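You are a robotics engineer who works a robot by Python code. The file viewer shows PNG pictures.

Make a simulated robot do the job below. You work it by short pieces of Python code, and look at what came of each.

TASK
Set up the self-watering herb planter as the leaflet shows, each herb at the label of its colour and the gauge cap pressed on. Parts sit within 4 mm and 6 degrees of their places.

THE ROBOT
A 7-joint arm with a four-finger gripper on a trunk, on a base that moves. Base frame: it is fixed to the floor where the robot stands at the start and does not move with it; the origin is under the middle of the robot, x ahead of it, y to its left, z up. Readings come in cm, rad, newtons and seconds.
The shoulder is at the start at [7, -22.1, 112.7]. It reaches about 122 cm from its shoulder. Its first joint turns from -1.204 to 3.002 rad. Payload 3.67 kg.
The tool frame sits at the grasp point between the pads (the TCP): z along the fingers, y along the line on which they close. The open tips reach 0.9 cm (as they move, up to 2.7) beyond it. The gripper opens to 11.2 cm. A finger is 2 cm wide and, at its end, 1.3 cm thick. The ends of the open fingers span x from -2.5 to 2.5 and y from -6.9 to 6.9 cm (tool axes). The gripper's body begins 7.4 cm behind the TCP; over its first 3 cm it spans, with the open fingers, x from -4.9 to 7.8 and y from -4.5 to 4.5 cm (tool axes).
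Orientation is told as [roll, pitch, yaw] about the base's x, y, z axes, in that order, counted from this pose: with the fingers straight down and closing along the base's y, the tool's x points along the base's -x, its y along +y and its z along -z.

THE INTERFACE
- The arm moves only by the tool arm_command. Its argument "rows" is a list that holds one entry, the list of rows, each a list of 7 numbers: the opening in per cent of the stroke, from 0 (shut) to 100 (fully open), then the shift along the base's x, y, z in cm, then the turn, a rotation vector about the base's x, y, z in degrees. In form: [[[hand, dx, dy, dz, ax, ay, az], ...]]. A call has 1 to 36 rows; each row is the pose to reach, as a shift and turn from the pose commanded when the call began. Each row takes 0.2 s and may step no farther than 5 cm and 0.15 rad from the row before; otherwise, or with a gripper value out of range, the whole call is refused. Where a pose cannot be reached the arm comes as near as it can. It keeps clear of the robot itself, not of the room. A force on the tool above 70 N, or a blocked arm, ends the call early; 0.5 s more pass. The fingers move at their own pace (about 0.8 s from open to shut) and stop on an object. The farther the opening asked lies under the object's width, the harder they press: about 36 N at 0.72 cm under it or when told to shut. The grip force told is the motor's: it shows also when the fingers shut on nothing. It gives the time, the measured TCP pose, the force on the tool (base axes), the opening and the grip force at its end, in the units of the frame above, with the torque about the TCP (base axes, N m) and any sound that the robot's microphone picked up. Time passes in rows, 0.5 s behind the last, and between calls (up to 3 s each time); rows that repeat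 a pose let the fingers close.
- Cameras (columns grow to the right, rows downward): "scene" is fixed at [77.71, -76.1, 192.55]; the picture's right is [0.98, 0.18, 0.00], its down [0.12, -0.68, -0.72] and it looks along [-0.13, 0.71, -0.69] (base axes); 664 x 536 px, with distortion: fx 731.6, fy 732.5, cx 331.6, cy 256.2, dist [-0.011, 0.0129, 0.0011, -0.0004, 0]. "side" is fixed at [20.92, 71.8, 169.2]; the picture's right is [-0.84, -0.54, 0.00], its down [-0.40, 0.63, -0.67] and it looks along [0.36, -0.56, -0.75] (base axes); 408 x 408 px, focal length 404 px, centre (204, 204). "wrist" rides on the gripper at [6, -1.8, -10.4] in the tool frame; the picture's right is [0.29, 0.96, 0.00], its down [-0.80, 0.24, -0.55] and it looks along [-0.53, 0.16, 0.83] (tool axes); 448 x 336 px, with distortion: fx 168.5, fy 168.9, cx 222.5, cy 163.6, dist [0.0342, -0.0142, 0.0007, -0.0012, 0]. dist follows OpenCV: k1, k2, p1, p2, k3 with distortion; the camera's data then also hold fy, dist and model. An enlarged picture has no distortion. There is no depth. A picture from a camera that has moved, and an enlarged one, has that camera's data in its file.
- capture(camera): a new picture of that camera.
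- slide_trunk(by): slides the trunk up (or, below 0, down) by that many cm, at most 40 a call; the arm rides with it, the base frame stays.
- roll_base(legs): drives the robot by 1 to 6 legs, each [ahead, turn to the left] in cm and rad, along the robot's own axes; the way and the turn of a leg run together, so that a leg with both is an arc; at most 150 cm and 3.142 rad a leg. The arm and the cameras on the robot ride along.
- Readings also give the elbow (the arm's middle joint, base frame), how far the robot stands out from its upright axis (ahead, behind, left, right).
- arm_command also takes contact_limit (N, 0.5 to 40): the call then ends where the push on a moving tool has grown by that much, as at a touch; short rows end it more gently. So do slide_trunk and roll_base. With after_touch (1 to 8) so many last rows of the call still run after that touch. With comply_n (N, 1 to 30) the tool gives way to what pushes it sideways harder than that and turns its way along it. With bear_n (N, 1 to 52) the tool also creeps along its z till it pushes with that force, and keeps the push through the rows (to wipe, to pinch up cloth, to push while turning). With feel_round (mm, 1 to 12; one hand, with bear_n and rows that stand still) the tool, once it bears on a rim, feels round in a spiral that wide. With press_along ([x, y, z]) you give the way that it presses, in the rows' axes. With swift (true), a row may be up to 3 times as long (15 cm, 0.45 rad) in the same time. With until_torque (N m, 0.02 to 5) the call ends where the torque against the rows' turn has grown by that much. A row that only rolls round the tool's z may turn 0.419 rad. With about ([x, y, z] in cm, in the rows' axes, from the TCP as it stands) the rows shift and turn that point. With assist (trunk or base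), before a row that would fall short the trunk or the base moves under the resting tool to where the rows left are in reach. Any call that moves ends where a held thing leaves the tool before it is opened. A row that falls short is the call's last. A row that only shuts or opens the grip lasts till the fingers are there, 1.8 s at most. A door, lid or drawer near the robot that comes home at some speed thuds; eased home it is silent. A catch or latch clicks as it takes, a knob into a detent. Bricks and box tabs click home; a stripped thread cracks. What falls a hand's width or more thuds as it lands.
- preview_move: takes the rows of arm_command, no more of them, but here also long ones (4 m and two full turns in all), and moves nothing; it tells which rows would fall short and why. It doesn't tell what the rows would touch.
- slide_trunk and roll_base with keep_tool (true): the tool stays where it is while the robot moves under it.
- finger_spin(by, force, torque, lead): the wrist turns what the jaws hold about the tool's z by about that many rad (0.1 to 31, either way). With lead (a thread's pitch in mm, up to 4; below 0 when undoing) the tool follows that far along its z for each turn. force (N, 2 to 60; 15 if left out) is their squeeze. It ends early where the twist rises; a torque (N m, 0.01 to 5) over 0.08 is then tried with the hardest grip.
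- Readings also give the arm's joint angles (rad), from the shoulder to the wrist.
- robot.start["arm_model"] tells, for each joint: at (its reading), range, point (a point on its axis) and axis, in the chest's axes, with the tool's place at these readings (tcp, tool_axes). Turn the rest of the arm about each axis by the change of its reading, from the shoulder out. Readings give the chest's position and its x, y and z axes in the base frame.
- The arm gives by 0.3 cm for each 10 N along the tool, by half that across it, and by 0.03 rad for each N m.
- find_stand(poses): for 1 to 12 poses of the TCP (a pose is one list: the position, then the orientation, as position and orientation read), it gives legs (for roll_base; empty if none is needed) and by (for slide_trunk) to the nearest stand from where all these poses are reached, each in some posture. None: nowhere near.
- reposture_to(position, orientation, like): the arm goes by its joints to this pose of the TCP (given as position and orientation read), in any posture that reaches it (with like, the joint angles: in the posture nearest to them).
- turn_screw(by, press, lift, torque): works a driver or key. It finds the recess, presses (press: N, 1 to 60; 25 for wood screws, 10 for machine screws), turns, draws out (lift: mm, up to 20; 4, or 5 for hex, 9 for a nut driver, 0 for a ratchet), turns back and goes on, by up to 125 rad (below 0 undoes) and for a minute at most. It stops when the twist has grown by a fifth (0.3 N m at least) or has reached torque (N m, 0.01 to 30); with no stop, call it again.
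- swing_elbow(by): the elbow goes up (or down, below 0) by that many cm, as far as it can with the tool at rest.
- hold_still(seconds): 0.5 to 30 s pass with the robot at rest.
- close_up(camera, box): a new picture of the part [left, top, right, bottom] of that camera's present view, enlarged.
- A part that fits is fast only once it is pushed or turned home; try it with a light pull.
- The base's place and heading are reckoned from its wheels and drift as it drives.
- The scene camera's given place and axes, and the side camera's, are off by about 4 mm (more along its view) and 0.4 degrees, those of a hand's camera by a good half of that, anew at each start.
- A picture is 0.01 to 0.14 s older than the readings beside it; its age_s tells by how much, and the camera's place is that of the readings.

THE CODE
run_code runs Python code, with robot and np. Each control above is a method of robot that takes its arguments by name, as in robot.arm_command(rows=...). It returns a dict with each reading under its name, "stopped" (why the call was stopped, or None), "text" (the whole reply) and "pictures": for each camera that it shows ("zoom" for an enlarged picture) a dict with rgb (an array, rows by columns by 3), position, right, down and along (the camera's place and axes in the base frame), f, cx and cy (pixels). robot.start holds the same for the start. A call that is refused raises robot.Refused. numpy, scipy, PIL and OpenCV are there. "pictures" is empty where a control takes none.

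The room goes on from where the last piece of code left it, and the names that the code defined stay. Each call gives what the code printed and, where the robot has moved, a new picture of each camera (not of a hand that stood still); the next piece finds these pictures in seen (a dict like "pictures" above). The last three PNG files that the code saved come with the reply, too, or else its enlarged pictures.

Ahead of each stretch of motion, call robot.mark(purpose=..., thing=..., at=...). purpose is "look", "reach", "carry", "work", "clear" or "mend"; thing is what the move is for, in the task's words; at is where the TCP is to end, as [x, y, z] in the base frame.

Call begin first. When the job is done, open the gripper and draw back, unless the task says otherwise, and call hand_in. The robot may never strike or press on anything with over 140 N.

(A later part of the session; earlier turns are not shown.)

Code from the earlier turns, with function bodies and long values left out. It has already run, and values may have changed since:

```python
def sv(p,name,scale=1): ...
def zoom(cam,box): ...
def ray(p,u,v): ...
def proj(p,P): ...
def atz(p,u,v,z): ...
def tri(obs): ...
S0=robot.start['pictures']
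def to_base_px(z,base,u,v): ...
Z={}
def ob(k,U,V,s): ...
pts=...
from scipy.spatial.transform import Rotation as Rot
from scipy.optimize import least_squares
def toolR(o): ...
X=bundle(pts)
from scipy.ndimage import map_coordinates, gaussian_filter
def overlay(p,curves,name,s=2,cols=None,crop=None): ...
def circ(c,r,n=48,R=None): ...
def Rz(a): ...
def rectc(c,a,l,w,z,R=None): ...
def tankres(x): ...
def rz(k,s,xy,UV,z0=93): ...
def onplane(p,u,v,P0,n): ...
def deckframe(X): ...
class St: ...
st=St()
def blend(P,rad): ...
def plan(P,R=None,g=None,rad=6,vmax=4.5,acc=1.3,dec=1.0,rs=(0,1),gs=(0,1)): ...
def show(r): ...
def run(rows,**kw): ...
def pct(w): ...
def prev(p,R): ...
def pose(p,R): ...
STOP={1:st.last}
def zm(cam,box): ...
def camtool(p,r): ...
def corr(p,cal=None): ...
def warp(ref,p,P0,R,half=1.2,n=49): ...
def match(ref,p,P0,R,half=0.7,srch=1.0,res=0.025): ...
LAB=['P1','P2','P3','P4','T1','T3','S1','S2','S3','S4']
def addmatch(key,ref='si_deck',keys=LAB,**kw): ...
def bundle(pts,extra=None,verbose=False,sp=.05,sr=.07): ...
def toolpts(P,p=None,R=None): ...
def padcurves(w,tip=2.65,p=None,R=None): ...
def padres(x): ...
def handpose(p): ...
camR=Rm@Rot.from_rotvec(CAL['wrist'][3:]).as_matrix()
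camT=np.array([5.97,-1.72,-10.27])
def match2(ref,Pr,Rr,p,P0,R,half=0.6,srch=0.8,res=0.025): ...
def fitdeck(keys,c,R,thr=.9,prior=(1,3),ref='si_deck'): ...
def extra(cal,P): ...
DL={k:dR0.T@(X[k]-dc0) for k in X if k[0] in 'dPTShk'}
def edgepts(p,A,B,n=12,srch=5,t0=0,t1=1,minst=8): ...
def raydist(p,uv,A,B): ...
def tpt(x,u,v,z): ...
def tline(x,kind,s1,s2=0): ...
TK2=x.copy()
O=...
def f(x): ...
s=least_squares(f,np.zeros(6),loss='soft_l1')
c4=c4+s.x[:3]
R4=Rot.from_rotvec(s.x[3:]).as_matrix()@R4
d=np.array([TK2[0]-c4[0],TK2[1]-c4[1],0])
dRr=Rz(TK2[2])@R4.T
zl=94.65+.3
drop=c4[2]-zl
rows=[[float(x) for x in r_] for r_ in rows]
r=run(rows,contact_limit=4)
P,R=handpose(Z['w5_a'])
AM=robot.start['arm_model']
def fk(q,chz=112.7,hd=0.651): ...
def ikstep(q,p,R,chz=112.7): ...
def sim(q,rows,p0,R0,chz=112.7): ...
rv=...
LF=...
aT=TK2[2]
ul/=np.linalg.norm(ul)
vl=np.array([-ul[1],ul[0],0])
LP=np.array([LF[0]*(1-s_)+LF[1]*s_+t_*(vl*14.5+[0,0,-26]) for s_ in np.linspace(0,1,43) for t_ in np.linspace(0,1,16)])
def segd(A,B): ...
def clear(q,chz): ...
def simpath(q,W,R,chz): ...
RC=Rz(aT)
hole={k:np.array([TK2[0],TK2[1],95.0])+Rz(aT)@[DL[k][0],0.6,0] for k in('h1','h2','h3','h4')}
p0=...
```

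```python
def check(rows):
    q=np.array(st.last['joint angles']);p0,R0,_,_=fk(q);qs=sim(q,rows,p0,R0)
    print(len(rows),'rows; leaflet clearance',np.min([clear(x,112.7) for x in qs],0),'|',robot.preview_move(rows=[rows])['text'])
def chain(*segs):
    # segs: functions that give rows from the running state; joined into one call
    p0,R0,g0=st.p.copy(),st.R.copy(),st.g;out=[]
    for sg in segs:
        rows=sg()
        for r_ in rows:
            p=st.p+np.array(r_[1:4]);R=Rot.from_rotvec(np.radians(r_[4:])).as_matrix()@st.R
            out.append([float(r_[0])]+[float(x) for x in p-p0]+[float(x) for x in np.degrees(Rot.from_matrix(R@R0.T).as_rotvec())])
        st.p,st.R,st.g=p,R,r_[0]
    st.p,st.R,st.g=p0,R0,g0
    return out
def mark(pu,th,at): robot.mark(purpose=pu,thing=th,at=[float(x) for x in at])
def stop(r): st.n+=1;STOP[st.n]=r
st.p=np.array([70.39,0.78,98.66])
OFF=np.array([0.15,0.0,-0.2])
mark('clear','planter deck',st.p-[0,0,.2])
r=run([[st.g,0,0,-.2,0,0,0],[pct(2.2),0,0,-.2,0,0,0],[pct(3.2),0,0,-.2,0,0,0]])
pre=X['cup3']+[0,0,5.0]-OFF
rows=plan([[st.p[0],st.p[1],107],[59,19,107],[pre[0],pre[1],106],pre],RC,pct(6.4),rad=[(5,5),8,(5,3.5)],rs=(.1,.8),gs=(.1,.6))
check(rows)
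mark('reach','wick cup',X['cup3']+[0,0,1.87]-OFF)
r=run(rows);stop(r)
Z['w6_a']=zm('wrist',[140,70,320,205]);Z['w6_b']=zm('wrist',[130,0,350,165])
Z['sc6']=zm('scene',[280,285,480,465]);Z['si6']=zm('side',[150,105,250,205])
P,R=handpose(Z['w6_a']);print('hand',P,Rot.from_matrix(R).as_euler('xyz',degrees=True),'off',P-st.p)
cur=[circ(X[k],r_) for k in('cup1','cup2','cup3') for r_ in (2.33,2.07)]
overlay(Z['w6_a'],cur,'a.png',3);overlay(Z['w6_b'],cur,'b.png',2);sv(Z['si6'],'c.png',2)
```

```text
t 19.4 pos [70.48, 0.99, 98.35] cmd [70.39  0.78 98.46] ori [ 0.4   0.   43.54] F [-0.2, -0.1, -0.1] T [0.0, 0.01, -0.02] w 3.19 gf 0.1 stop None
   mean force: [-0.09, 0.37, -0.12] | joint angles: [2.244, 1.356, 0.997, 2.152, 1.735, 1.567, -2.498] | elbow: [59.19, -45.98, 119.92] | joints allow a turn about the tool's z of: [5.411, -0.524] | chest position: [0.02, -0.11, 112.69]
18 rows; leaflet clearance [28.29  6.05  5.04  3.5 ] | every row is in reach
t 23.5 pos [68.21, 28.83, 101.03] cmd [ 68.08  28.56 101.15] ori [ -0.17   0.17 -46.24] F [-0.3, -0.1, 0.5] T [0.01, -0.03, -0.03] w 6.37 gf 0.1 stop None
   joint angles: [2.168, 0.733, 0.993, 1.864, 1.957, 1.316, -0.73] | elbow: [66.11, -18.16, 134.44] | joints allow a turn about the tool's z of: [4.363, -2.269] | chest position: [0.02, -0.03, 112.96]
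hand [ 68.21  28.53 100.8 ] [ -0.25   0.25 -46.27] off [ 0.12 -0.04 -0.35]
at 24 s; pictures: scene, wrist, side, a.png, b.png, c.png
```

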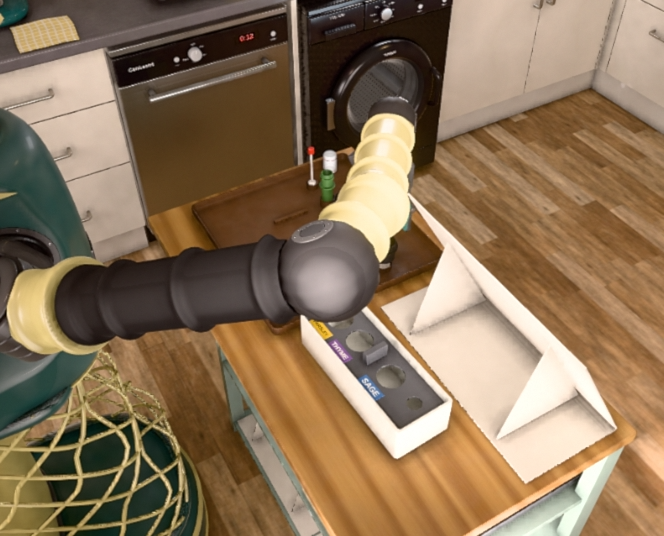

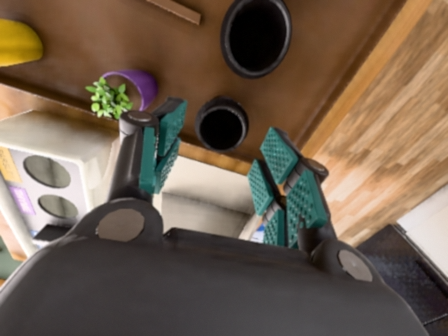

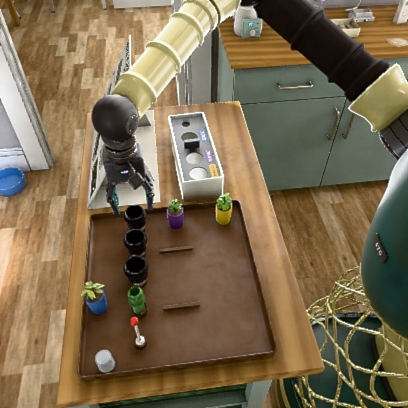

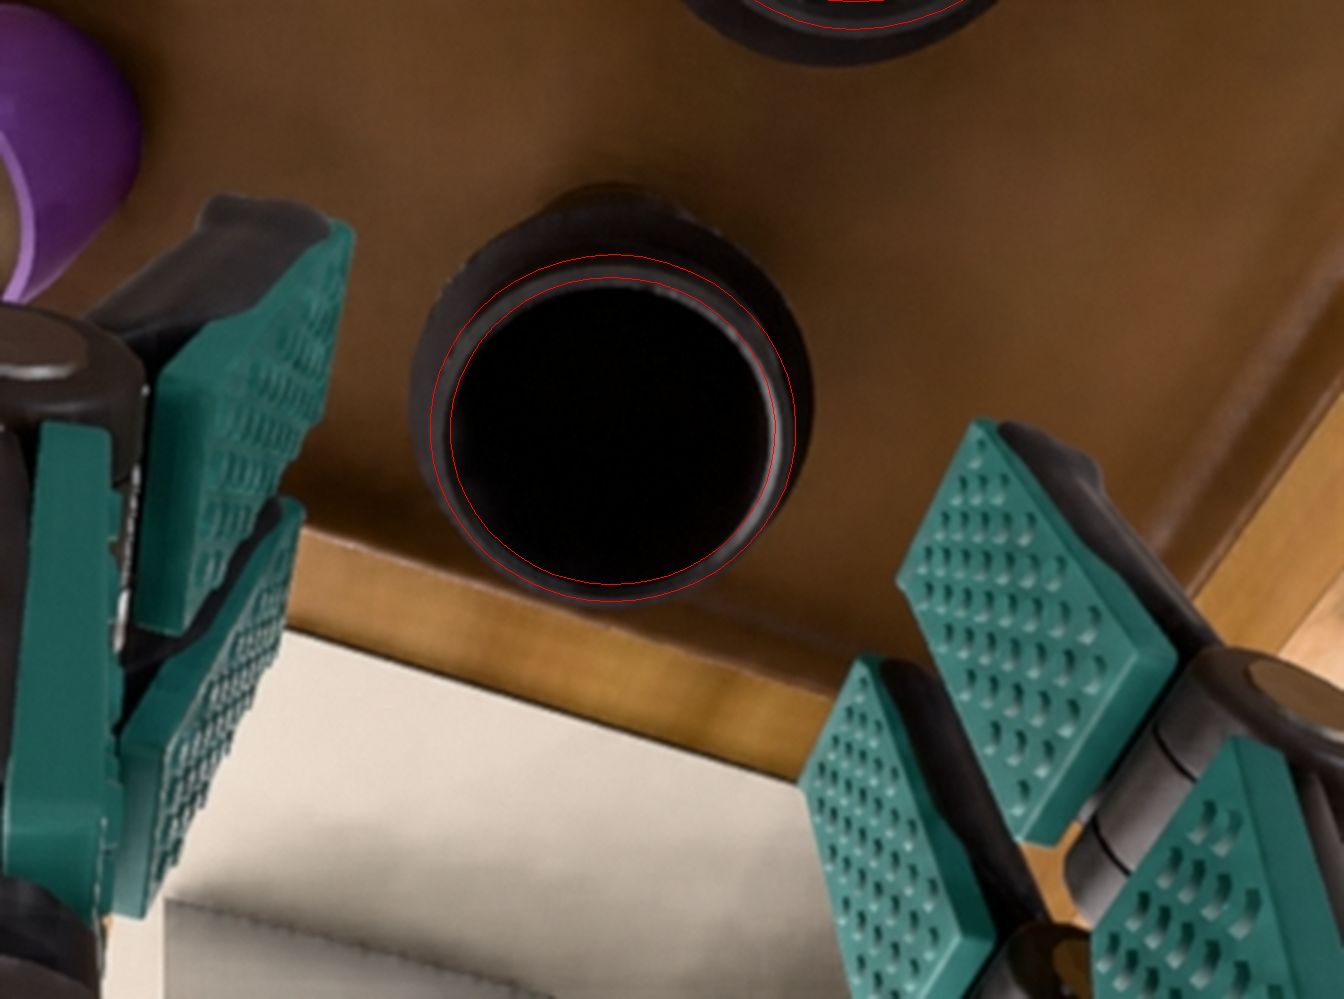

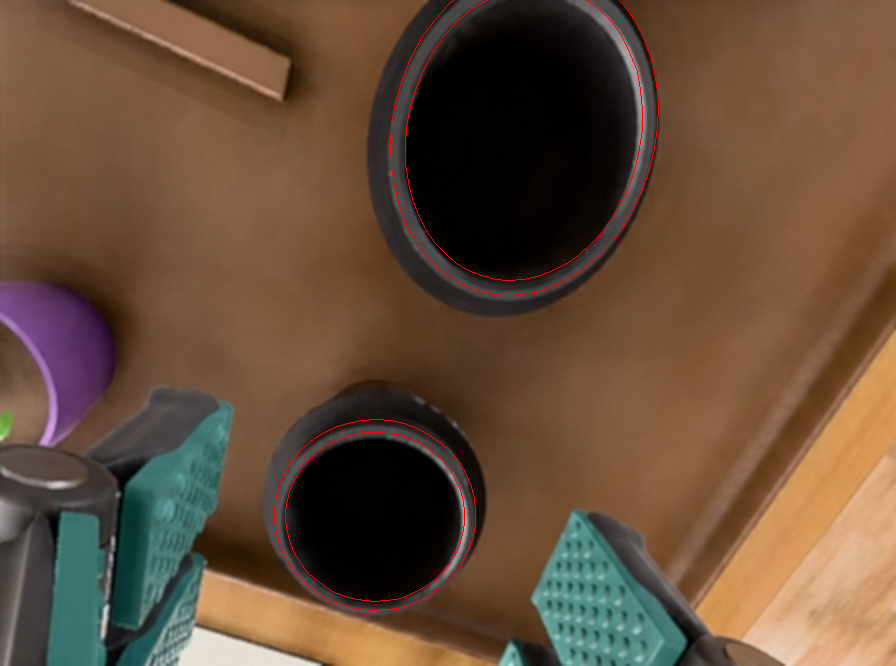

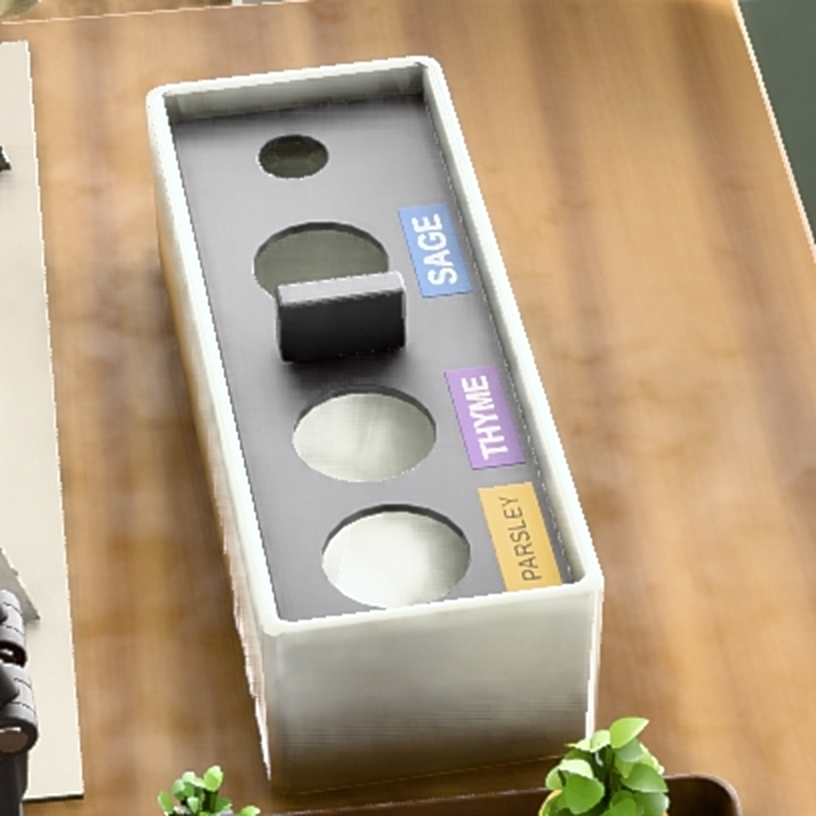

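```python
def circpts(p,c,r,a0=0,a1=360,n=36,srch=5,minst=5,R=None,pol=0):
    q=corr(p)
    if 'sm' not in p: p['sm']=gaussian_filter(p['rgb'].astype(float),(0.7,0.7,0))
    R=np.eye(3) if R is None else R
    out=[];ss=np.arange(-srch-1,srch+1.01,.25);h,w_=p['rgb'].shape[:2]
    for t in np.radians(np.linspace(a0,a1,n)):
        e=lambda t,r:np.array(c)+R@[r*np.cos(t),r*np.sin(t),0]
        c0,c1,c2=proj(q,[e(t,r),e(t+.01,r),e(t,r*1.05)]);d=(c1-c0)/np.linalg.norm(c1-c0);nr=np.array([-d[1],d[0]]);nr*=np.sign(nr@(c2-c0))
        if not(srch+3<c0[0]<w_-srch-3 and srch+3<c0[1]<h-srch-3): continue
        pr=np.mean([[map_coordinates(p['sm'][...,ch],[(c0+ss[:,None]*nr+o*d)[:,1]-.5,(c0+ss[:,None]*nr+o*d)[:,0]-.5],order=1) for ch in range(3)] for o in (-1,0,1)],0)
        df=(pr[:,8:]-pr[:,:-8])/2
        g=np.linalg.norm(df,axis=0) if pol==0 else np.maximum(pol*df.mean(0)*1.7,0)
        i=g.argmax()
        if g[i]<minst or i in(0,len(g)-1): continue
        lo=max(0,i-4);wgt=np.maximum(g[lo:i+5]-.7*g[i],0);out.append(c0+nr*(ss[4:-4][lo:i+5]@wgt/wgt.sum()))
    return np.array(out).reshape(-1,2)
def rays(p,uv):
    q=corr(p);x=(uv[:,0]-q['cx'])/q['f'];y=(uv[:,1]-q['cy'])/q['f']
    return q['position'],x[:,None]*q['right']+y[:,None]*q['down']+q['along']
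def onz(p,uv,z):
    o,d=rays(p,uv);return o+d*((z-o[2])/d[:,2])[:,None]
def near(p,c):  # azimuth (deg) from c toward the camera
    d=corr(p)['position']-c;return np.degrees(np.arctan2(d[1],d[0]))
def fitcirc(spec,c,zs=.3,fr=False,srch=5,it=2,vb=True):
    # spec: (pic key, radius, dz, from, to (deg, counted from the side facing the camera), polarity)
    c=np.array(c,float);z0=c[2];dr=0
    for k_ in range(it):
        O=[(key,r,dz,circpts(Z[key],c+[0,0,dz],r+dr,near(Z[key],c)+a0,near(Z[key],c)+a1,n=max(6,int((a1-a0)/8)),srch=srch if k_==0 else min(srch,3),pol=pol)) for key,r,dz,a0,a1,pol in spec]
        def f(x,det=False):
            r_=[np.linalg.norm(onz(Z[key],uv,x[2]+dz)[:,:2]-x[:2],axis=1)-r-x[3] for key,r,dz,uv in O]
            if det: return r_
            return np.concatenate([a/.02 for a in r_]+[[(x[2]-z0)/zs*2,x[3]/(.3 if fr else .001)]])
        s=least_squares(f,np.r_[c,dr],loss='soft_l1');c=s.x[:3];dr=s.x[3]
    if vb: print(' fit',c,'dr %.3f'%dr,[(len(a),round(float(np.median(a)),2),round(float(np.std(a)),2)) for a in f(s.x,True) if len(a)])
    return c
Z['sc6a']=zm('scene',[295,295,405,385]);Z['sc6b']=zm('scene',[345,345,455,435]);Z['si6a']=zm('side',[165,110,235,180])
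H={}
for k,r_,sp in (('h2',2.42,[('sc6a',-60,60),('sc6a',-170,-110),('si6a',-100,100)]),('h3',2.42,[('sc6b',-100,100),('si6a',80,130),('si6a',-130,-80)]),('h4',1.4,[('sc6b',-100,100),('si6a',-100,100)]),('h1',2.42,[('si6',25,100),('si6',-100,-50),('sc6a',-40,80)])):
    print(k,hole[k]);H[k]=fitcirc([(a,r_,0,b,c_,0) for a,b,c_ in sp],hole[k],fr=True)
print({k:Rz(aT).T@(H[k]-[TK2[0],TK2[1],0]) for k in H})
cur=[circ(H[k],1.4 if k=='h4' else 2.42) for k in H]
Z['si6f']=zm('side',[100,170,170,240])
pc=padcurves(6.37+.3,2.45,P,R)+[circ(X['cup3'],2.33)]
overlay(Z['sc6'],cur,'a.png',1.5);overlay(Z['si6a'],cur,'b.png',2);overlay(Z['si6f'],pc,'c.png',2.5)
c3=fitcirc([('w6_a',2.05,0,0,360,1)],X['cup3'],zs=.02,fr=True)
```

```text
h2 [67.35  4.05 95.  ]
 fit [67.35  4.06 95.18] dr -0.002 [(14, -0.0, 0.04), (6, 0.0, 0.01), (24, 0.01, 0.03)]
h3 [73.55 -2.47 95.  ]
 fit [73.53 -2.47 95.2 ] dr -0.030 [(23, -0.0, 0.01), (6, -0.01, 0.01), (6, 0.01, 0.01)]
h4 [77.89 -7.03 95.  ]
 fit [77.86 -7.04 95.18] dr -0.126 [(21, 0.0, 0.03), (25, -0.0, 0.01)]
h1 [63.21  8.39 95.  ]
 fit [63.2   8.41 95.12] dr -0.028 [(8, 0.0, 0.05), (6, -0.0, 0.04), (14, 0.0, 0.02)]
{'h2': array([-4.53,  0.61, 95.18]), 'h3': array([ 4.47,  0.59, 95.2 ]), 'h4': array([10.77,  0.57, 95.18]), 'h1': array([-10.53,   0.6 ,  95.12])}
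 fit [68.27 28.44 95.95] dr 0.025 [(45, 0.0, 0.04)]
at 24 s; pictures: a.png, b.png, c.png
```

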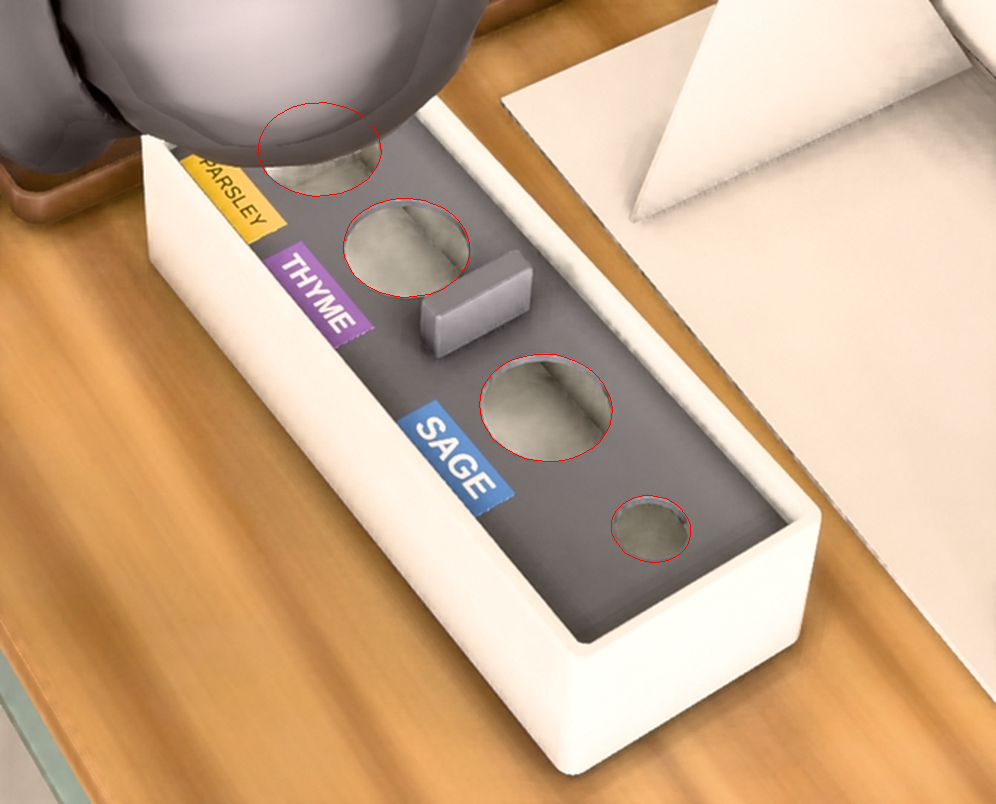

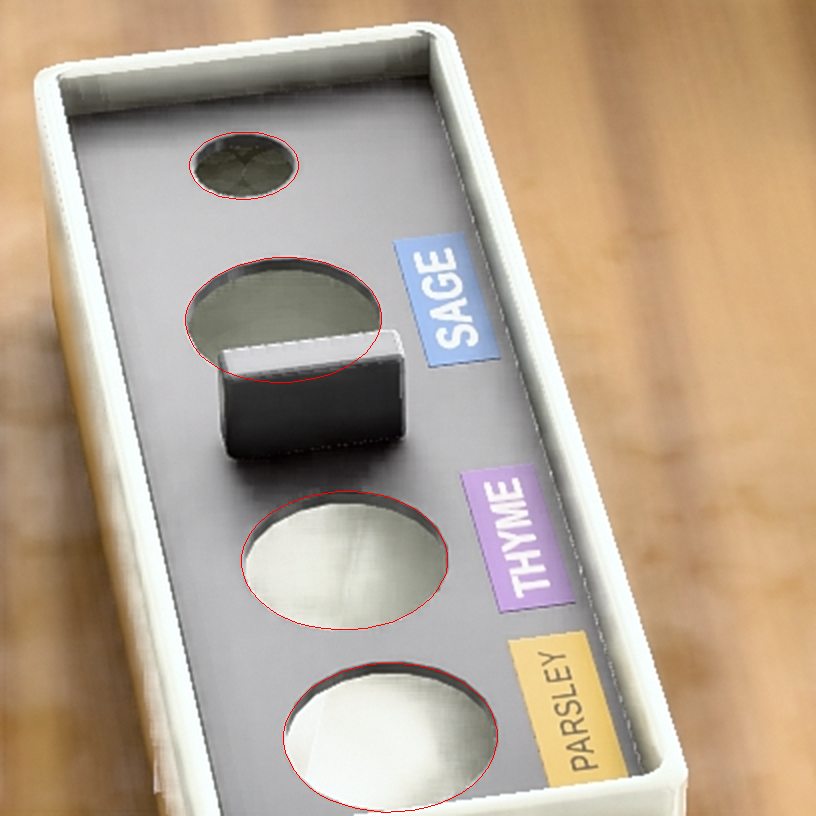

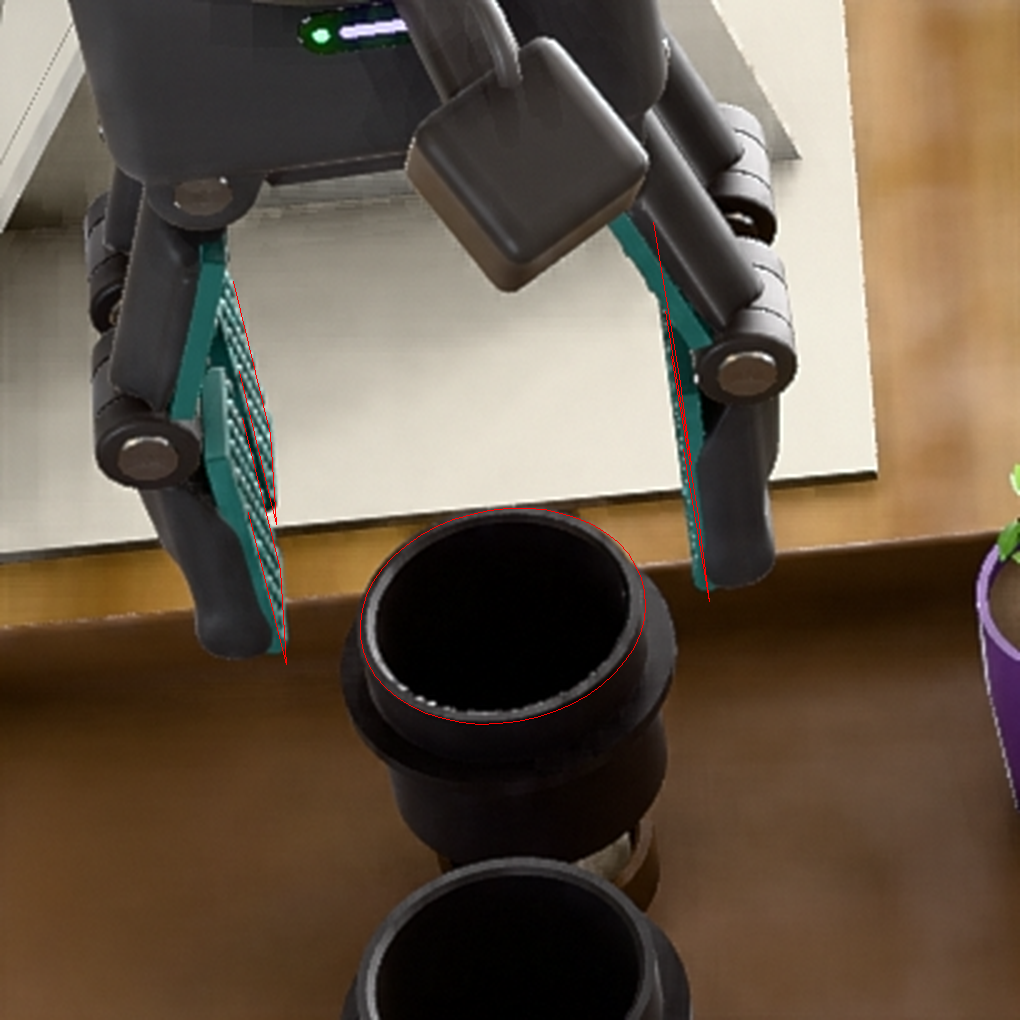

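```python
off=P-st.p
cxy=(c3*.6+X['cup3']*.4)
tgt=np.r_[cxy[:2],97.75]-off
rows=plan([tgt],None,pct(5.9),vmax=1.8,dec=.6)
rows+=[[pct(4.0)]+rows[-1][1:]]*2
mark('reach','wick cup',tgt)
r=run(rows);stop(r)
Z['w7']=zm('wrist',[160,85,290,183]);Z['si7']=zm('side',[100,175,170,245])
P,R=handpose(Z['w7']);print('hand',P,Rot.from_matrix(R).as_euler('xyz',degrees=True),'off',P-st.p)
c7=fitcirc([('w7',2.07,0,0,360,1)],X['cup3'],zs=.3,fr=False);print('in hand',R.T@(c7-P))
overlay(Z['w7'],[circ(c7,2.07),circ(c7,2.33)],'a.png',2.5);overlay(Z['si7'],[circ(X['cup3'],2.33)],'b.png',2.5)
```

```text
t 25.8 pos [68.15, 28.59, 97.99] cmd [68.13 28.53 98.1 ] ori [ -0.17   0.17 -46.24] F [-0.4, -0.2, 0.8] T [0.0, 0.03, 0.0] w 4.43 gf 17.9 stop None
   mean force: [-0.03, -0.09, 1.01] | joint angles: [2.136, 0.731, 0.974, 1.873, 1.925, 1.276, -0.719] | elbow: [67.12, -17.37, 132.88] | joints allow a turn about the tool's z of: [4.363, -2.269] | chest position: [0.01, -0.02, 112.96]
hand [68.19 28.51 97.92] [ -0.12   0.24 -46.32] off [ 0.06 -0.02 -0.18]
 fit [68.28 28.42 95.95] dr -0.000 [(36, 0.0, 0.02)]
in hand [ 0.13  0.01 -1.97]
at 26 s; pictures: scene, wrist, side, a.png, b.png
```

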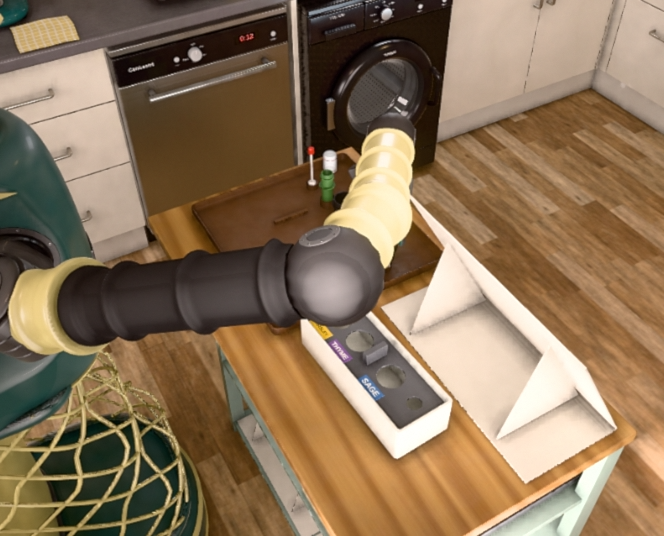

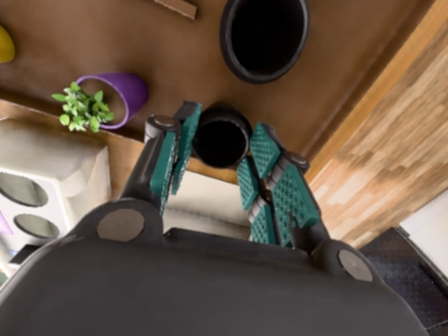

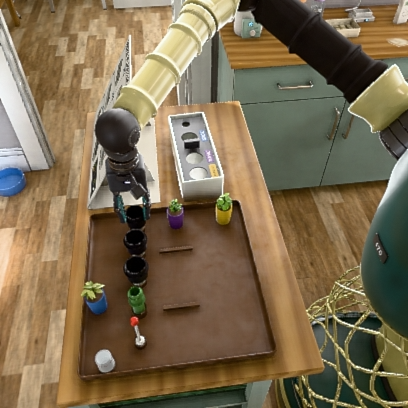

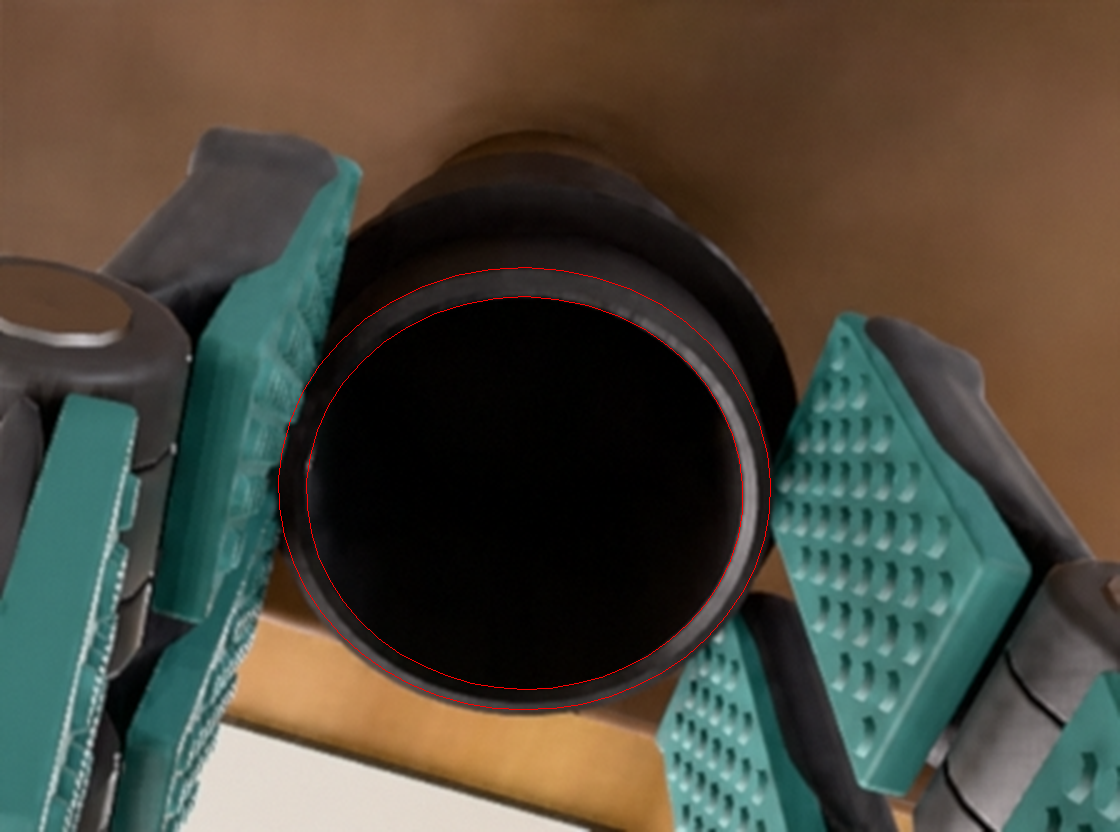

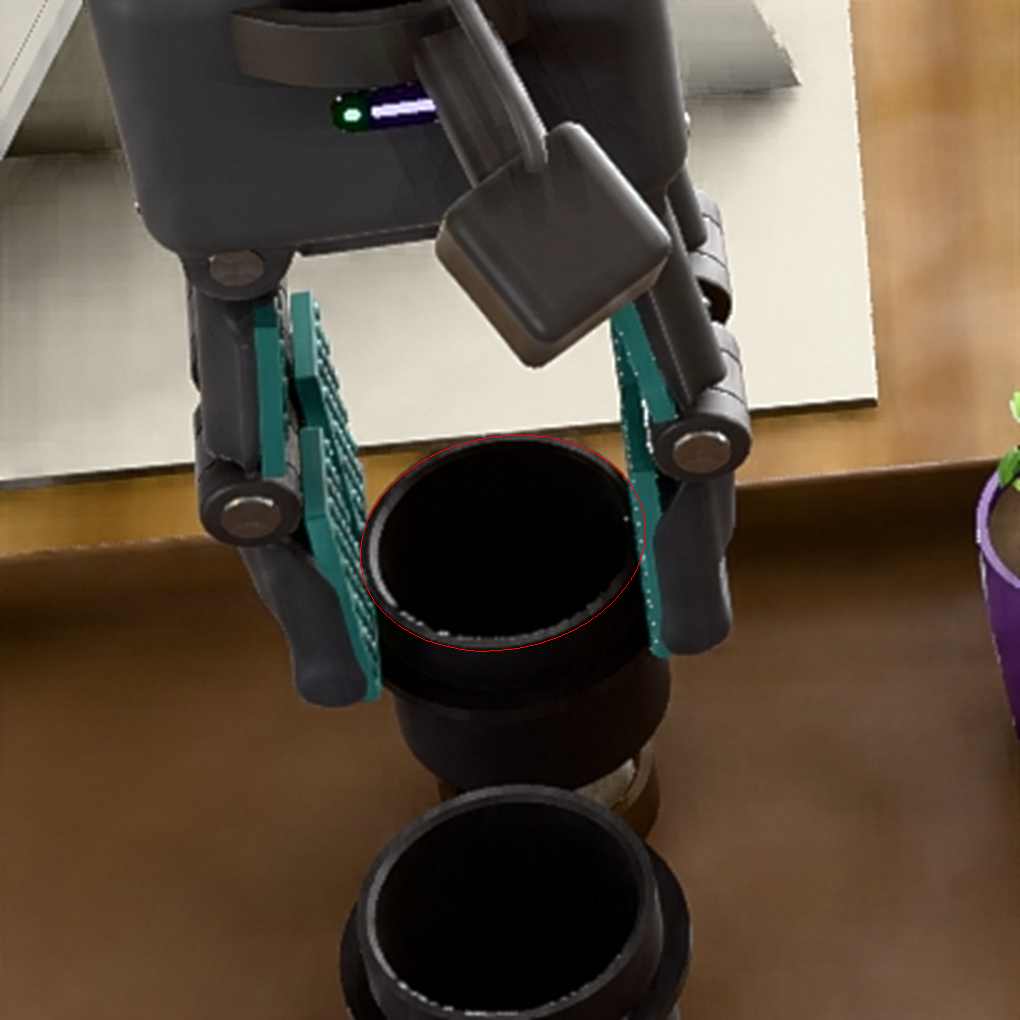

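```python
OFF=np.array([0.12,0.03,-0.22])
def carry(xy,z,zt=109.5,via=[[60.5,18.5]],r0=(6,5),r1=(5,3),R=None,**kw):
    W=[[st.p[0],st.p[1],zt]]+[[v[0],v[1],zt] for v in via]+[[xy[0],xy[1],zt],[xy[0],xy[1],z]]
    return plan(W,R,None,rad=[r0]+[8]*len(via)+[r1],**kw)
tg=H['h3']+[0,0,.8+3.9+1.97]-OFF
rows=carry(tg,tg[2],acc=1.0,dec=.8);check(rows)
mark('carry','wick cup',tg-[0,0,3.45])
r=run(rows);stop(r)
def look_in(h,tag):
    uv=proj(corr(dict(S0['side'],cam='side')),H[h]+[0,0,2])[0];Z['si'+tag]=zm('side',[uv[0]-30,uv[1]-30,uv[0]+30,uv[1]+30])
    uv=proj(corr(dict(S0['scene'],cam='scene')),H[h]+[0,0,2])[0];Z['sc'+tag]=zm('scene',[uv[0]-50,uv[1]-40,uv[0]+50,uv[1]+40])
    Z['w'+tag]=zm('wrist',[130,45,310,180]);Z['wb'+tag]=zm('wrist',[110,0,350,180])
    P,R=handpose(Z['w'+tag]);print('hand',P,Rot.from_matrix(R).as_euler('xyz',degrees=True),'off',P-st.p);return P,R
P,R=look_in('h3','8')
c8=fitcirc([('w8',2.07,0,0,360,1)],P+R@[.13,0,-1.97],zs=.3);print('in hand',R.T@(c8-P),'vs hole',c8-H['h3'])
cur=[circ(c8,2.33),circ(c8-[0,0,3.9],2.3),circ(c8-[0,0,.96],2.73)]+[circ(H[k],1.28 if k=='h4' else 2.4) for k in H];cols=[(255,0,0)]*3+[(0,255,0)]*4
overlay(Z['wb8'],cur,'a.png',2.5,cols);overlay(Z['sc8'],cur,'b.png',1.5,cols);overlay(Z['si8'],cur,'c.png',2,cols)
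```

```text
17 rows; leaflet clearance [27.25  3.88  4.81  3.58] | every row is in reach
t 27.8 pos [63.59, 22.5, 109.45] cmd [ 63.59  22.5  109.45] ori [  0.11   0.06 -46.18] F [-0.6, 1.0, 0.2] T [-0.06, -0.06, 0.01] w 3.95 gf 0.0 stop stopped in row 8: the held thing left the tool; the commanded pose is now the measured one
   joint angles: [2.332, 0.843, 1.014, 2.005, 2.028, 1.421, -0.696] | elbow: [63.29, -25.88, 137.24] | joints allow a turn about the tool's z of: [4.363, -2.269] | chest position: [-0.08, 0.18, 112.83] | stopped in row 8: the held thing left the tool; the commanded pose is now the measured one
hand [ 63.58  22.49 109.18] [  0.39   0.19 -46.16] off [-0.01 -0.01 -0.27]
 fit [ 63.44  22.48 107.57] dr 0.000 [(5, 0.0, 0.02)]
in hand [-0.09 -0.12 -1.61] vs hole [-10.09  24.95  12.38]
at 28 s; pictures: scene, wrist, side, a.png, b.png, c.png
```

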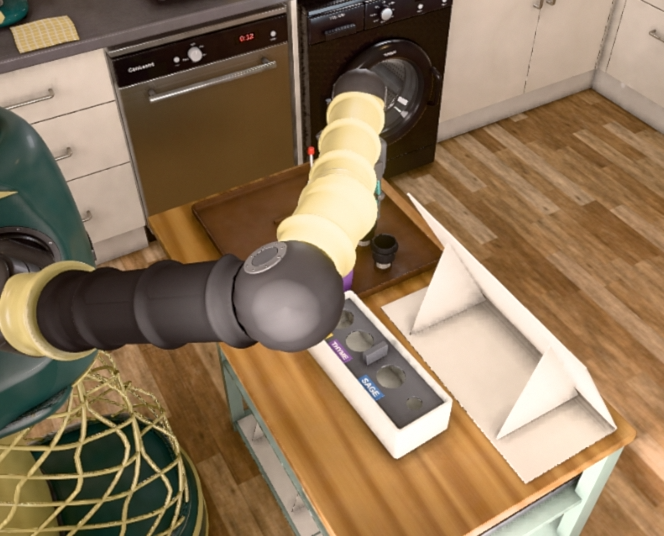

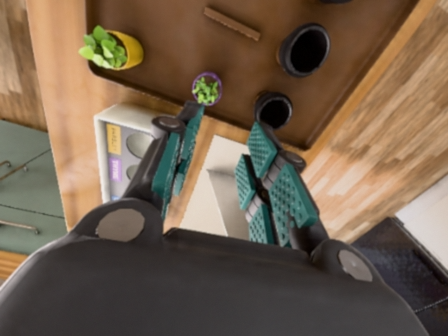

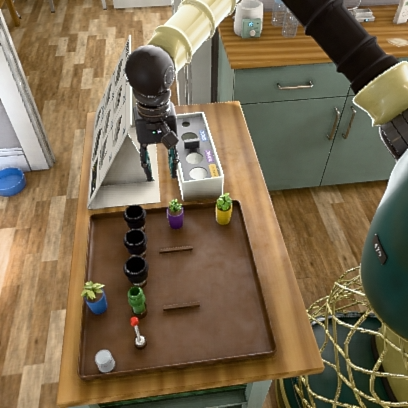

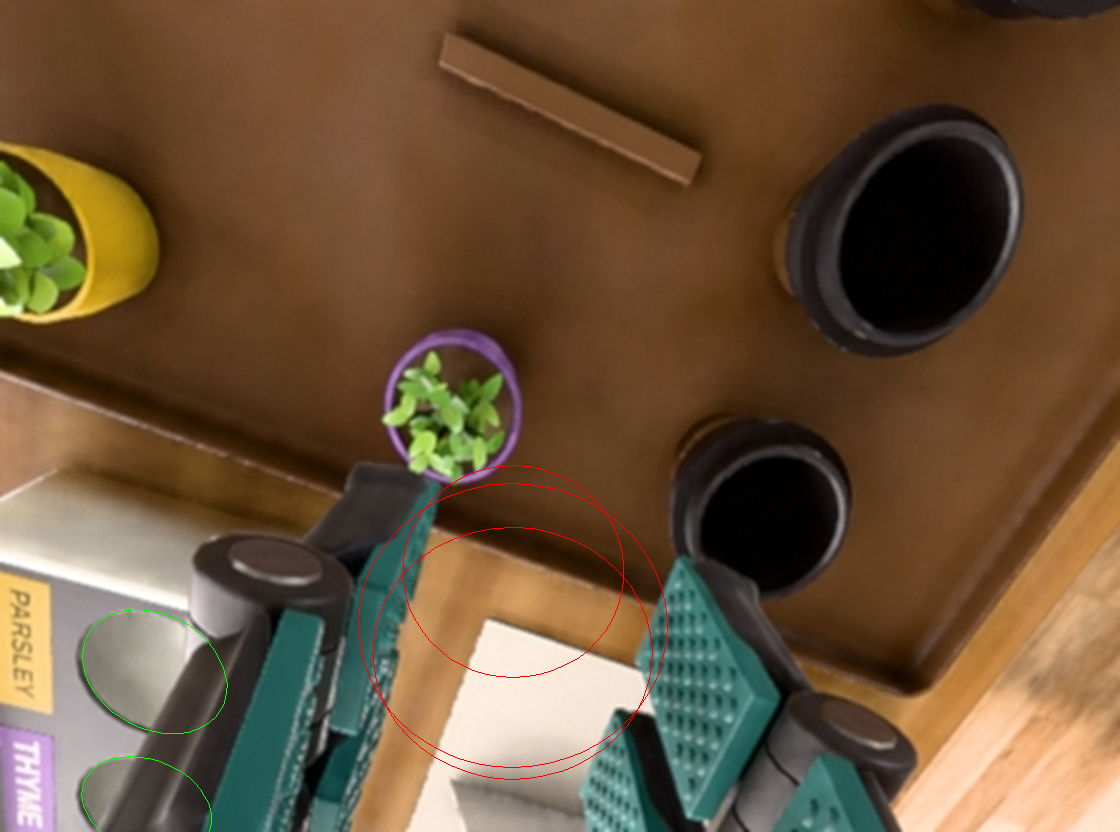

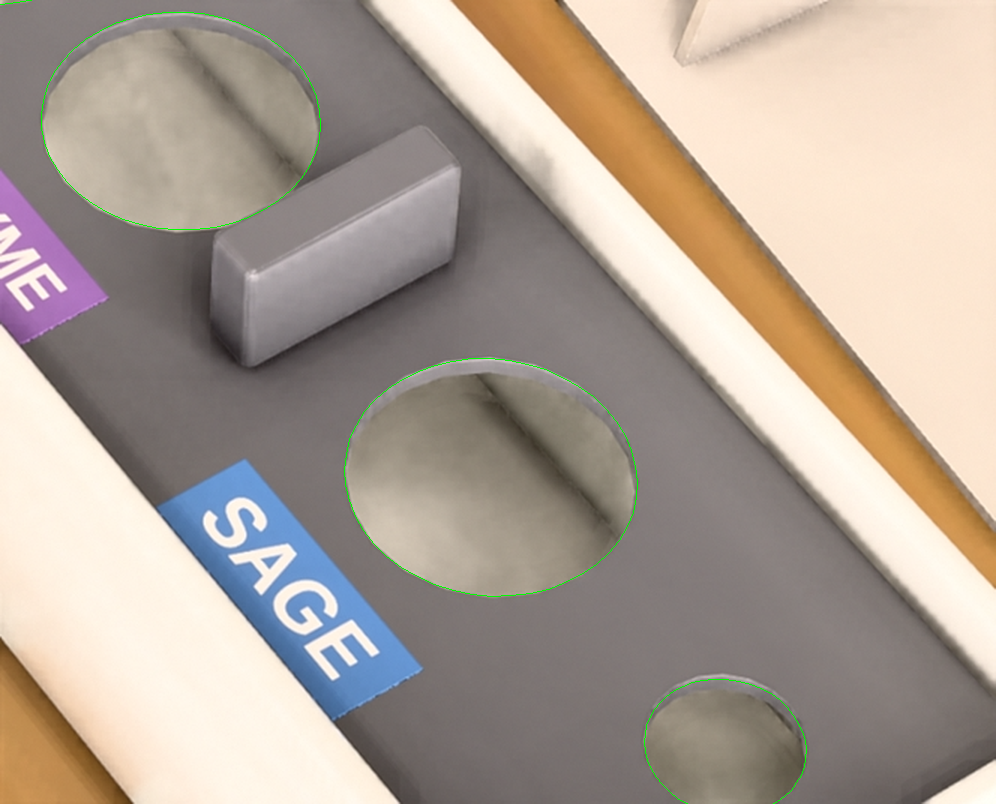

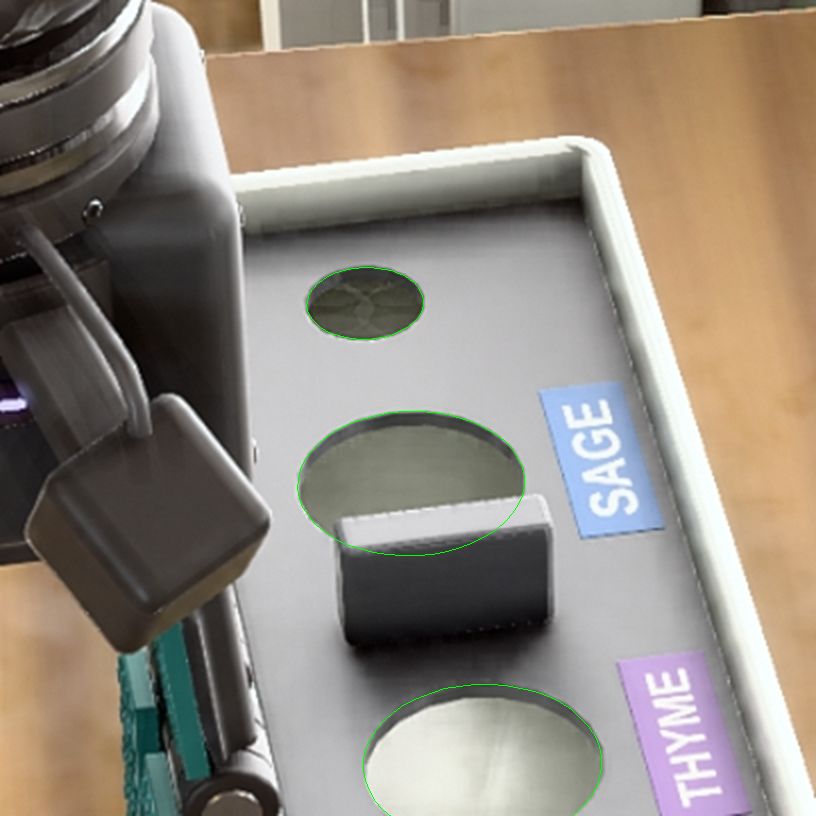

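```python
print(st.last['text'])
def intool(p,U,V,s,x=2.48):
    d=camR@np.array([(U/s-p['cx'])/p['f'],(V/s-p['cy'])/p['f'],1]);return camT+d*(x-camT[0])/d[0]
for n_,k,s_,L_ in (('grip4.43','w7',2.5,[(841,314),(985,578),(361,170),(243,355)]),('free6.37','w6_a',3,[(977,419),(1137,653),(355,230),(213,380)]),('free4.99','w2_f',3,[(908,286),(1046,505),(428,138),(318,297)])):
    print(n_,[intool(Z[k],U,V,s_)[1:] for U,V in L_])
P7,R7=handpose(Z['w7'])
for U,V in ((378,699),(655,658),(325,520),(248,517),(702,452),(236,267)):
    print((U,V),R7.T@(onplane(Z['si7'],U/2.5,V/2.5,P7+R7@[-2.5,0,0],R7[:,0])-P7))
Z['si8c']=zm('side',[110,195,160,245]);Z['sc8c']=zm('scene',[350,222,420,278]);Z['w8c']=zm('wrist',[235,80,310,136])
cur=[circ(X['cup3'],2.33),circ(X['cup3']-[0,0,.96],2.73)]
overlay(Z['si8c'],cur,'a.png',2);overlay(Z['sc8c'],cur,'b.png',1.5);overlay(Z['w8c'],cur,'c.png',2)
```

```text
clock: 27.8
position: [63.59, 22.5, 109.45]
orientation: [0.002, 0.001, -0.806]
ft_force: [-0.6, 1.0, 0.2]
wrist_torque: [-0.06, -0.06, 0.01]
gripper_width: 3.95
gripper_force: 0.0
joint angles: [2.332, 0.843, 1.014, 2.005, 2.028, 1.421, -0.696]
elbow: [63.29, -25.88, 137.24]
joints allow a turn about the tool's z of: [4.363, -2.269]
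trunk travel left (down, up): [-57.6, 26.4]
robot x, y, heading: [0.2, 0.03, 0.651]
stands out: [70.0, 28.0, 30.0, 68.0]
chest position: [-0.08, 0.18, 112.83]
chest axes: [[0.7958, 0.6056, -0.0005], [-0.6056, 0.7958, -0.002], [-0.0008, 0.0019, 1.0]]
stopped in row 8: the held thing left the tool; the commanded pose is now the measured one
grip4.43 [array([2.15, 2.09]), array([ 2.24, -2.52]), array([-2.2 ,  2.03]), array([-2.45, -2.29])]
free6.37 [array([3.17, 1.87]), array([ 3.26, -2.58]), array([-3.2 ,  1.88]), array([-3.41, -2.32])]
free4.99 [array([2.43, 1.95]), array([ 2.61, -2.36]), array([-2.53,  2.02]), array([-2.73, -2.28])]
(378, 699) [-2.5   2.35 -2.5 ]
(655, 658) [-2.5  -2.12 -2.5 ]
(325, 520) [-2.5   2.51  1.95]
(248, 517) [-2.5   3.65  2.27]
(702, 452) [-2.5  -3.4   2.27]
(236, 267) [-2.5   2.92  7.77]
at 28 s; pictures: a.png, b.png, c.png
```

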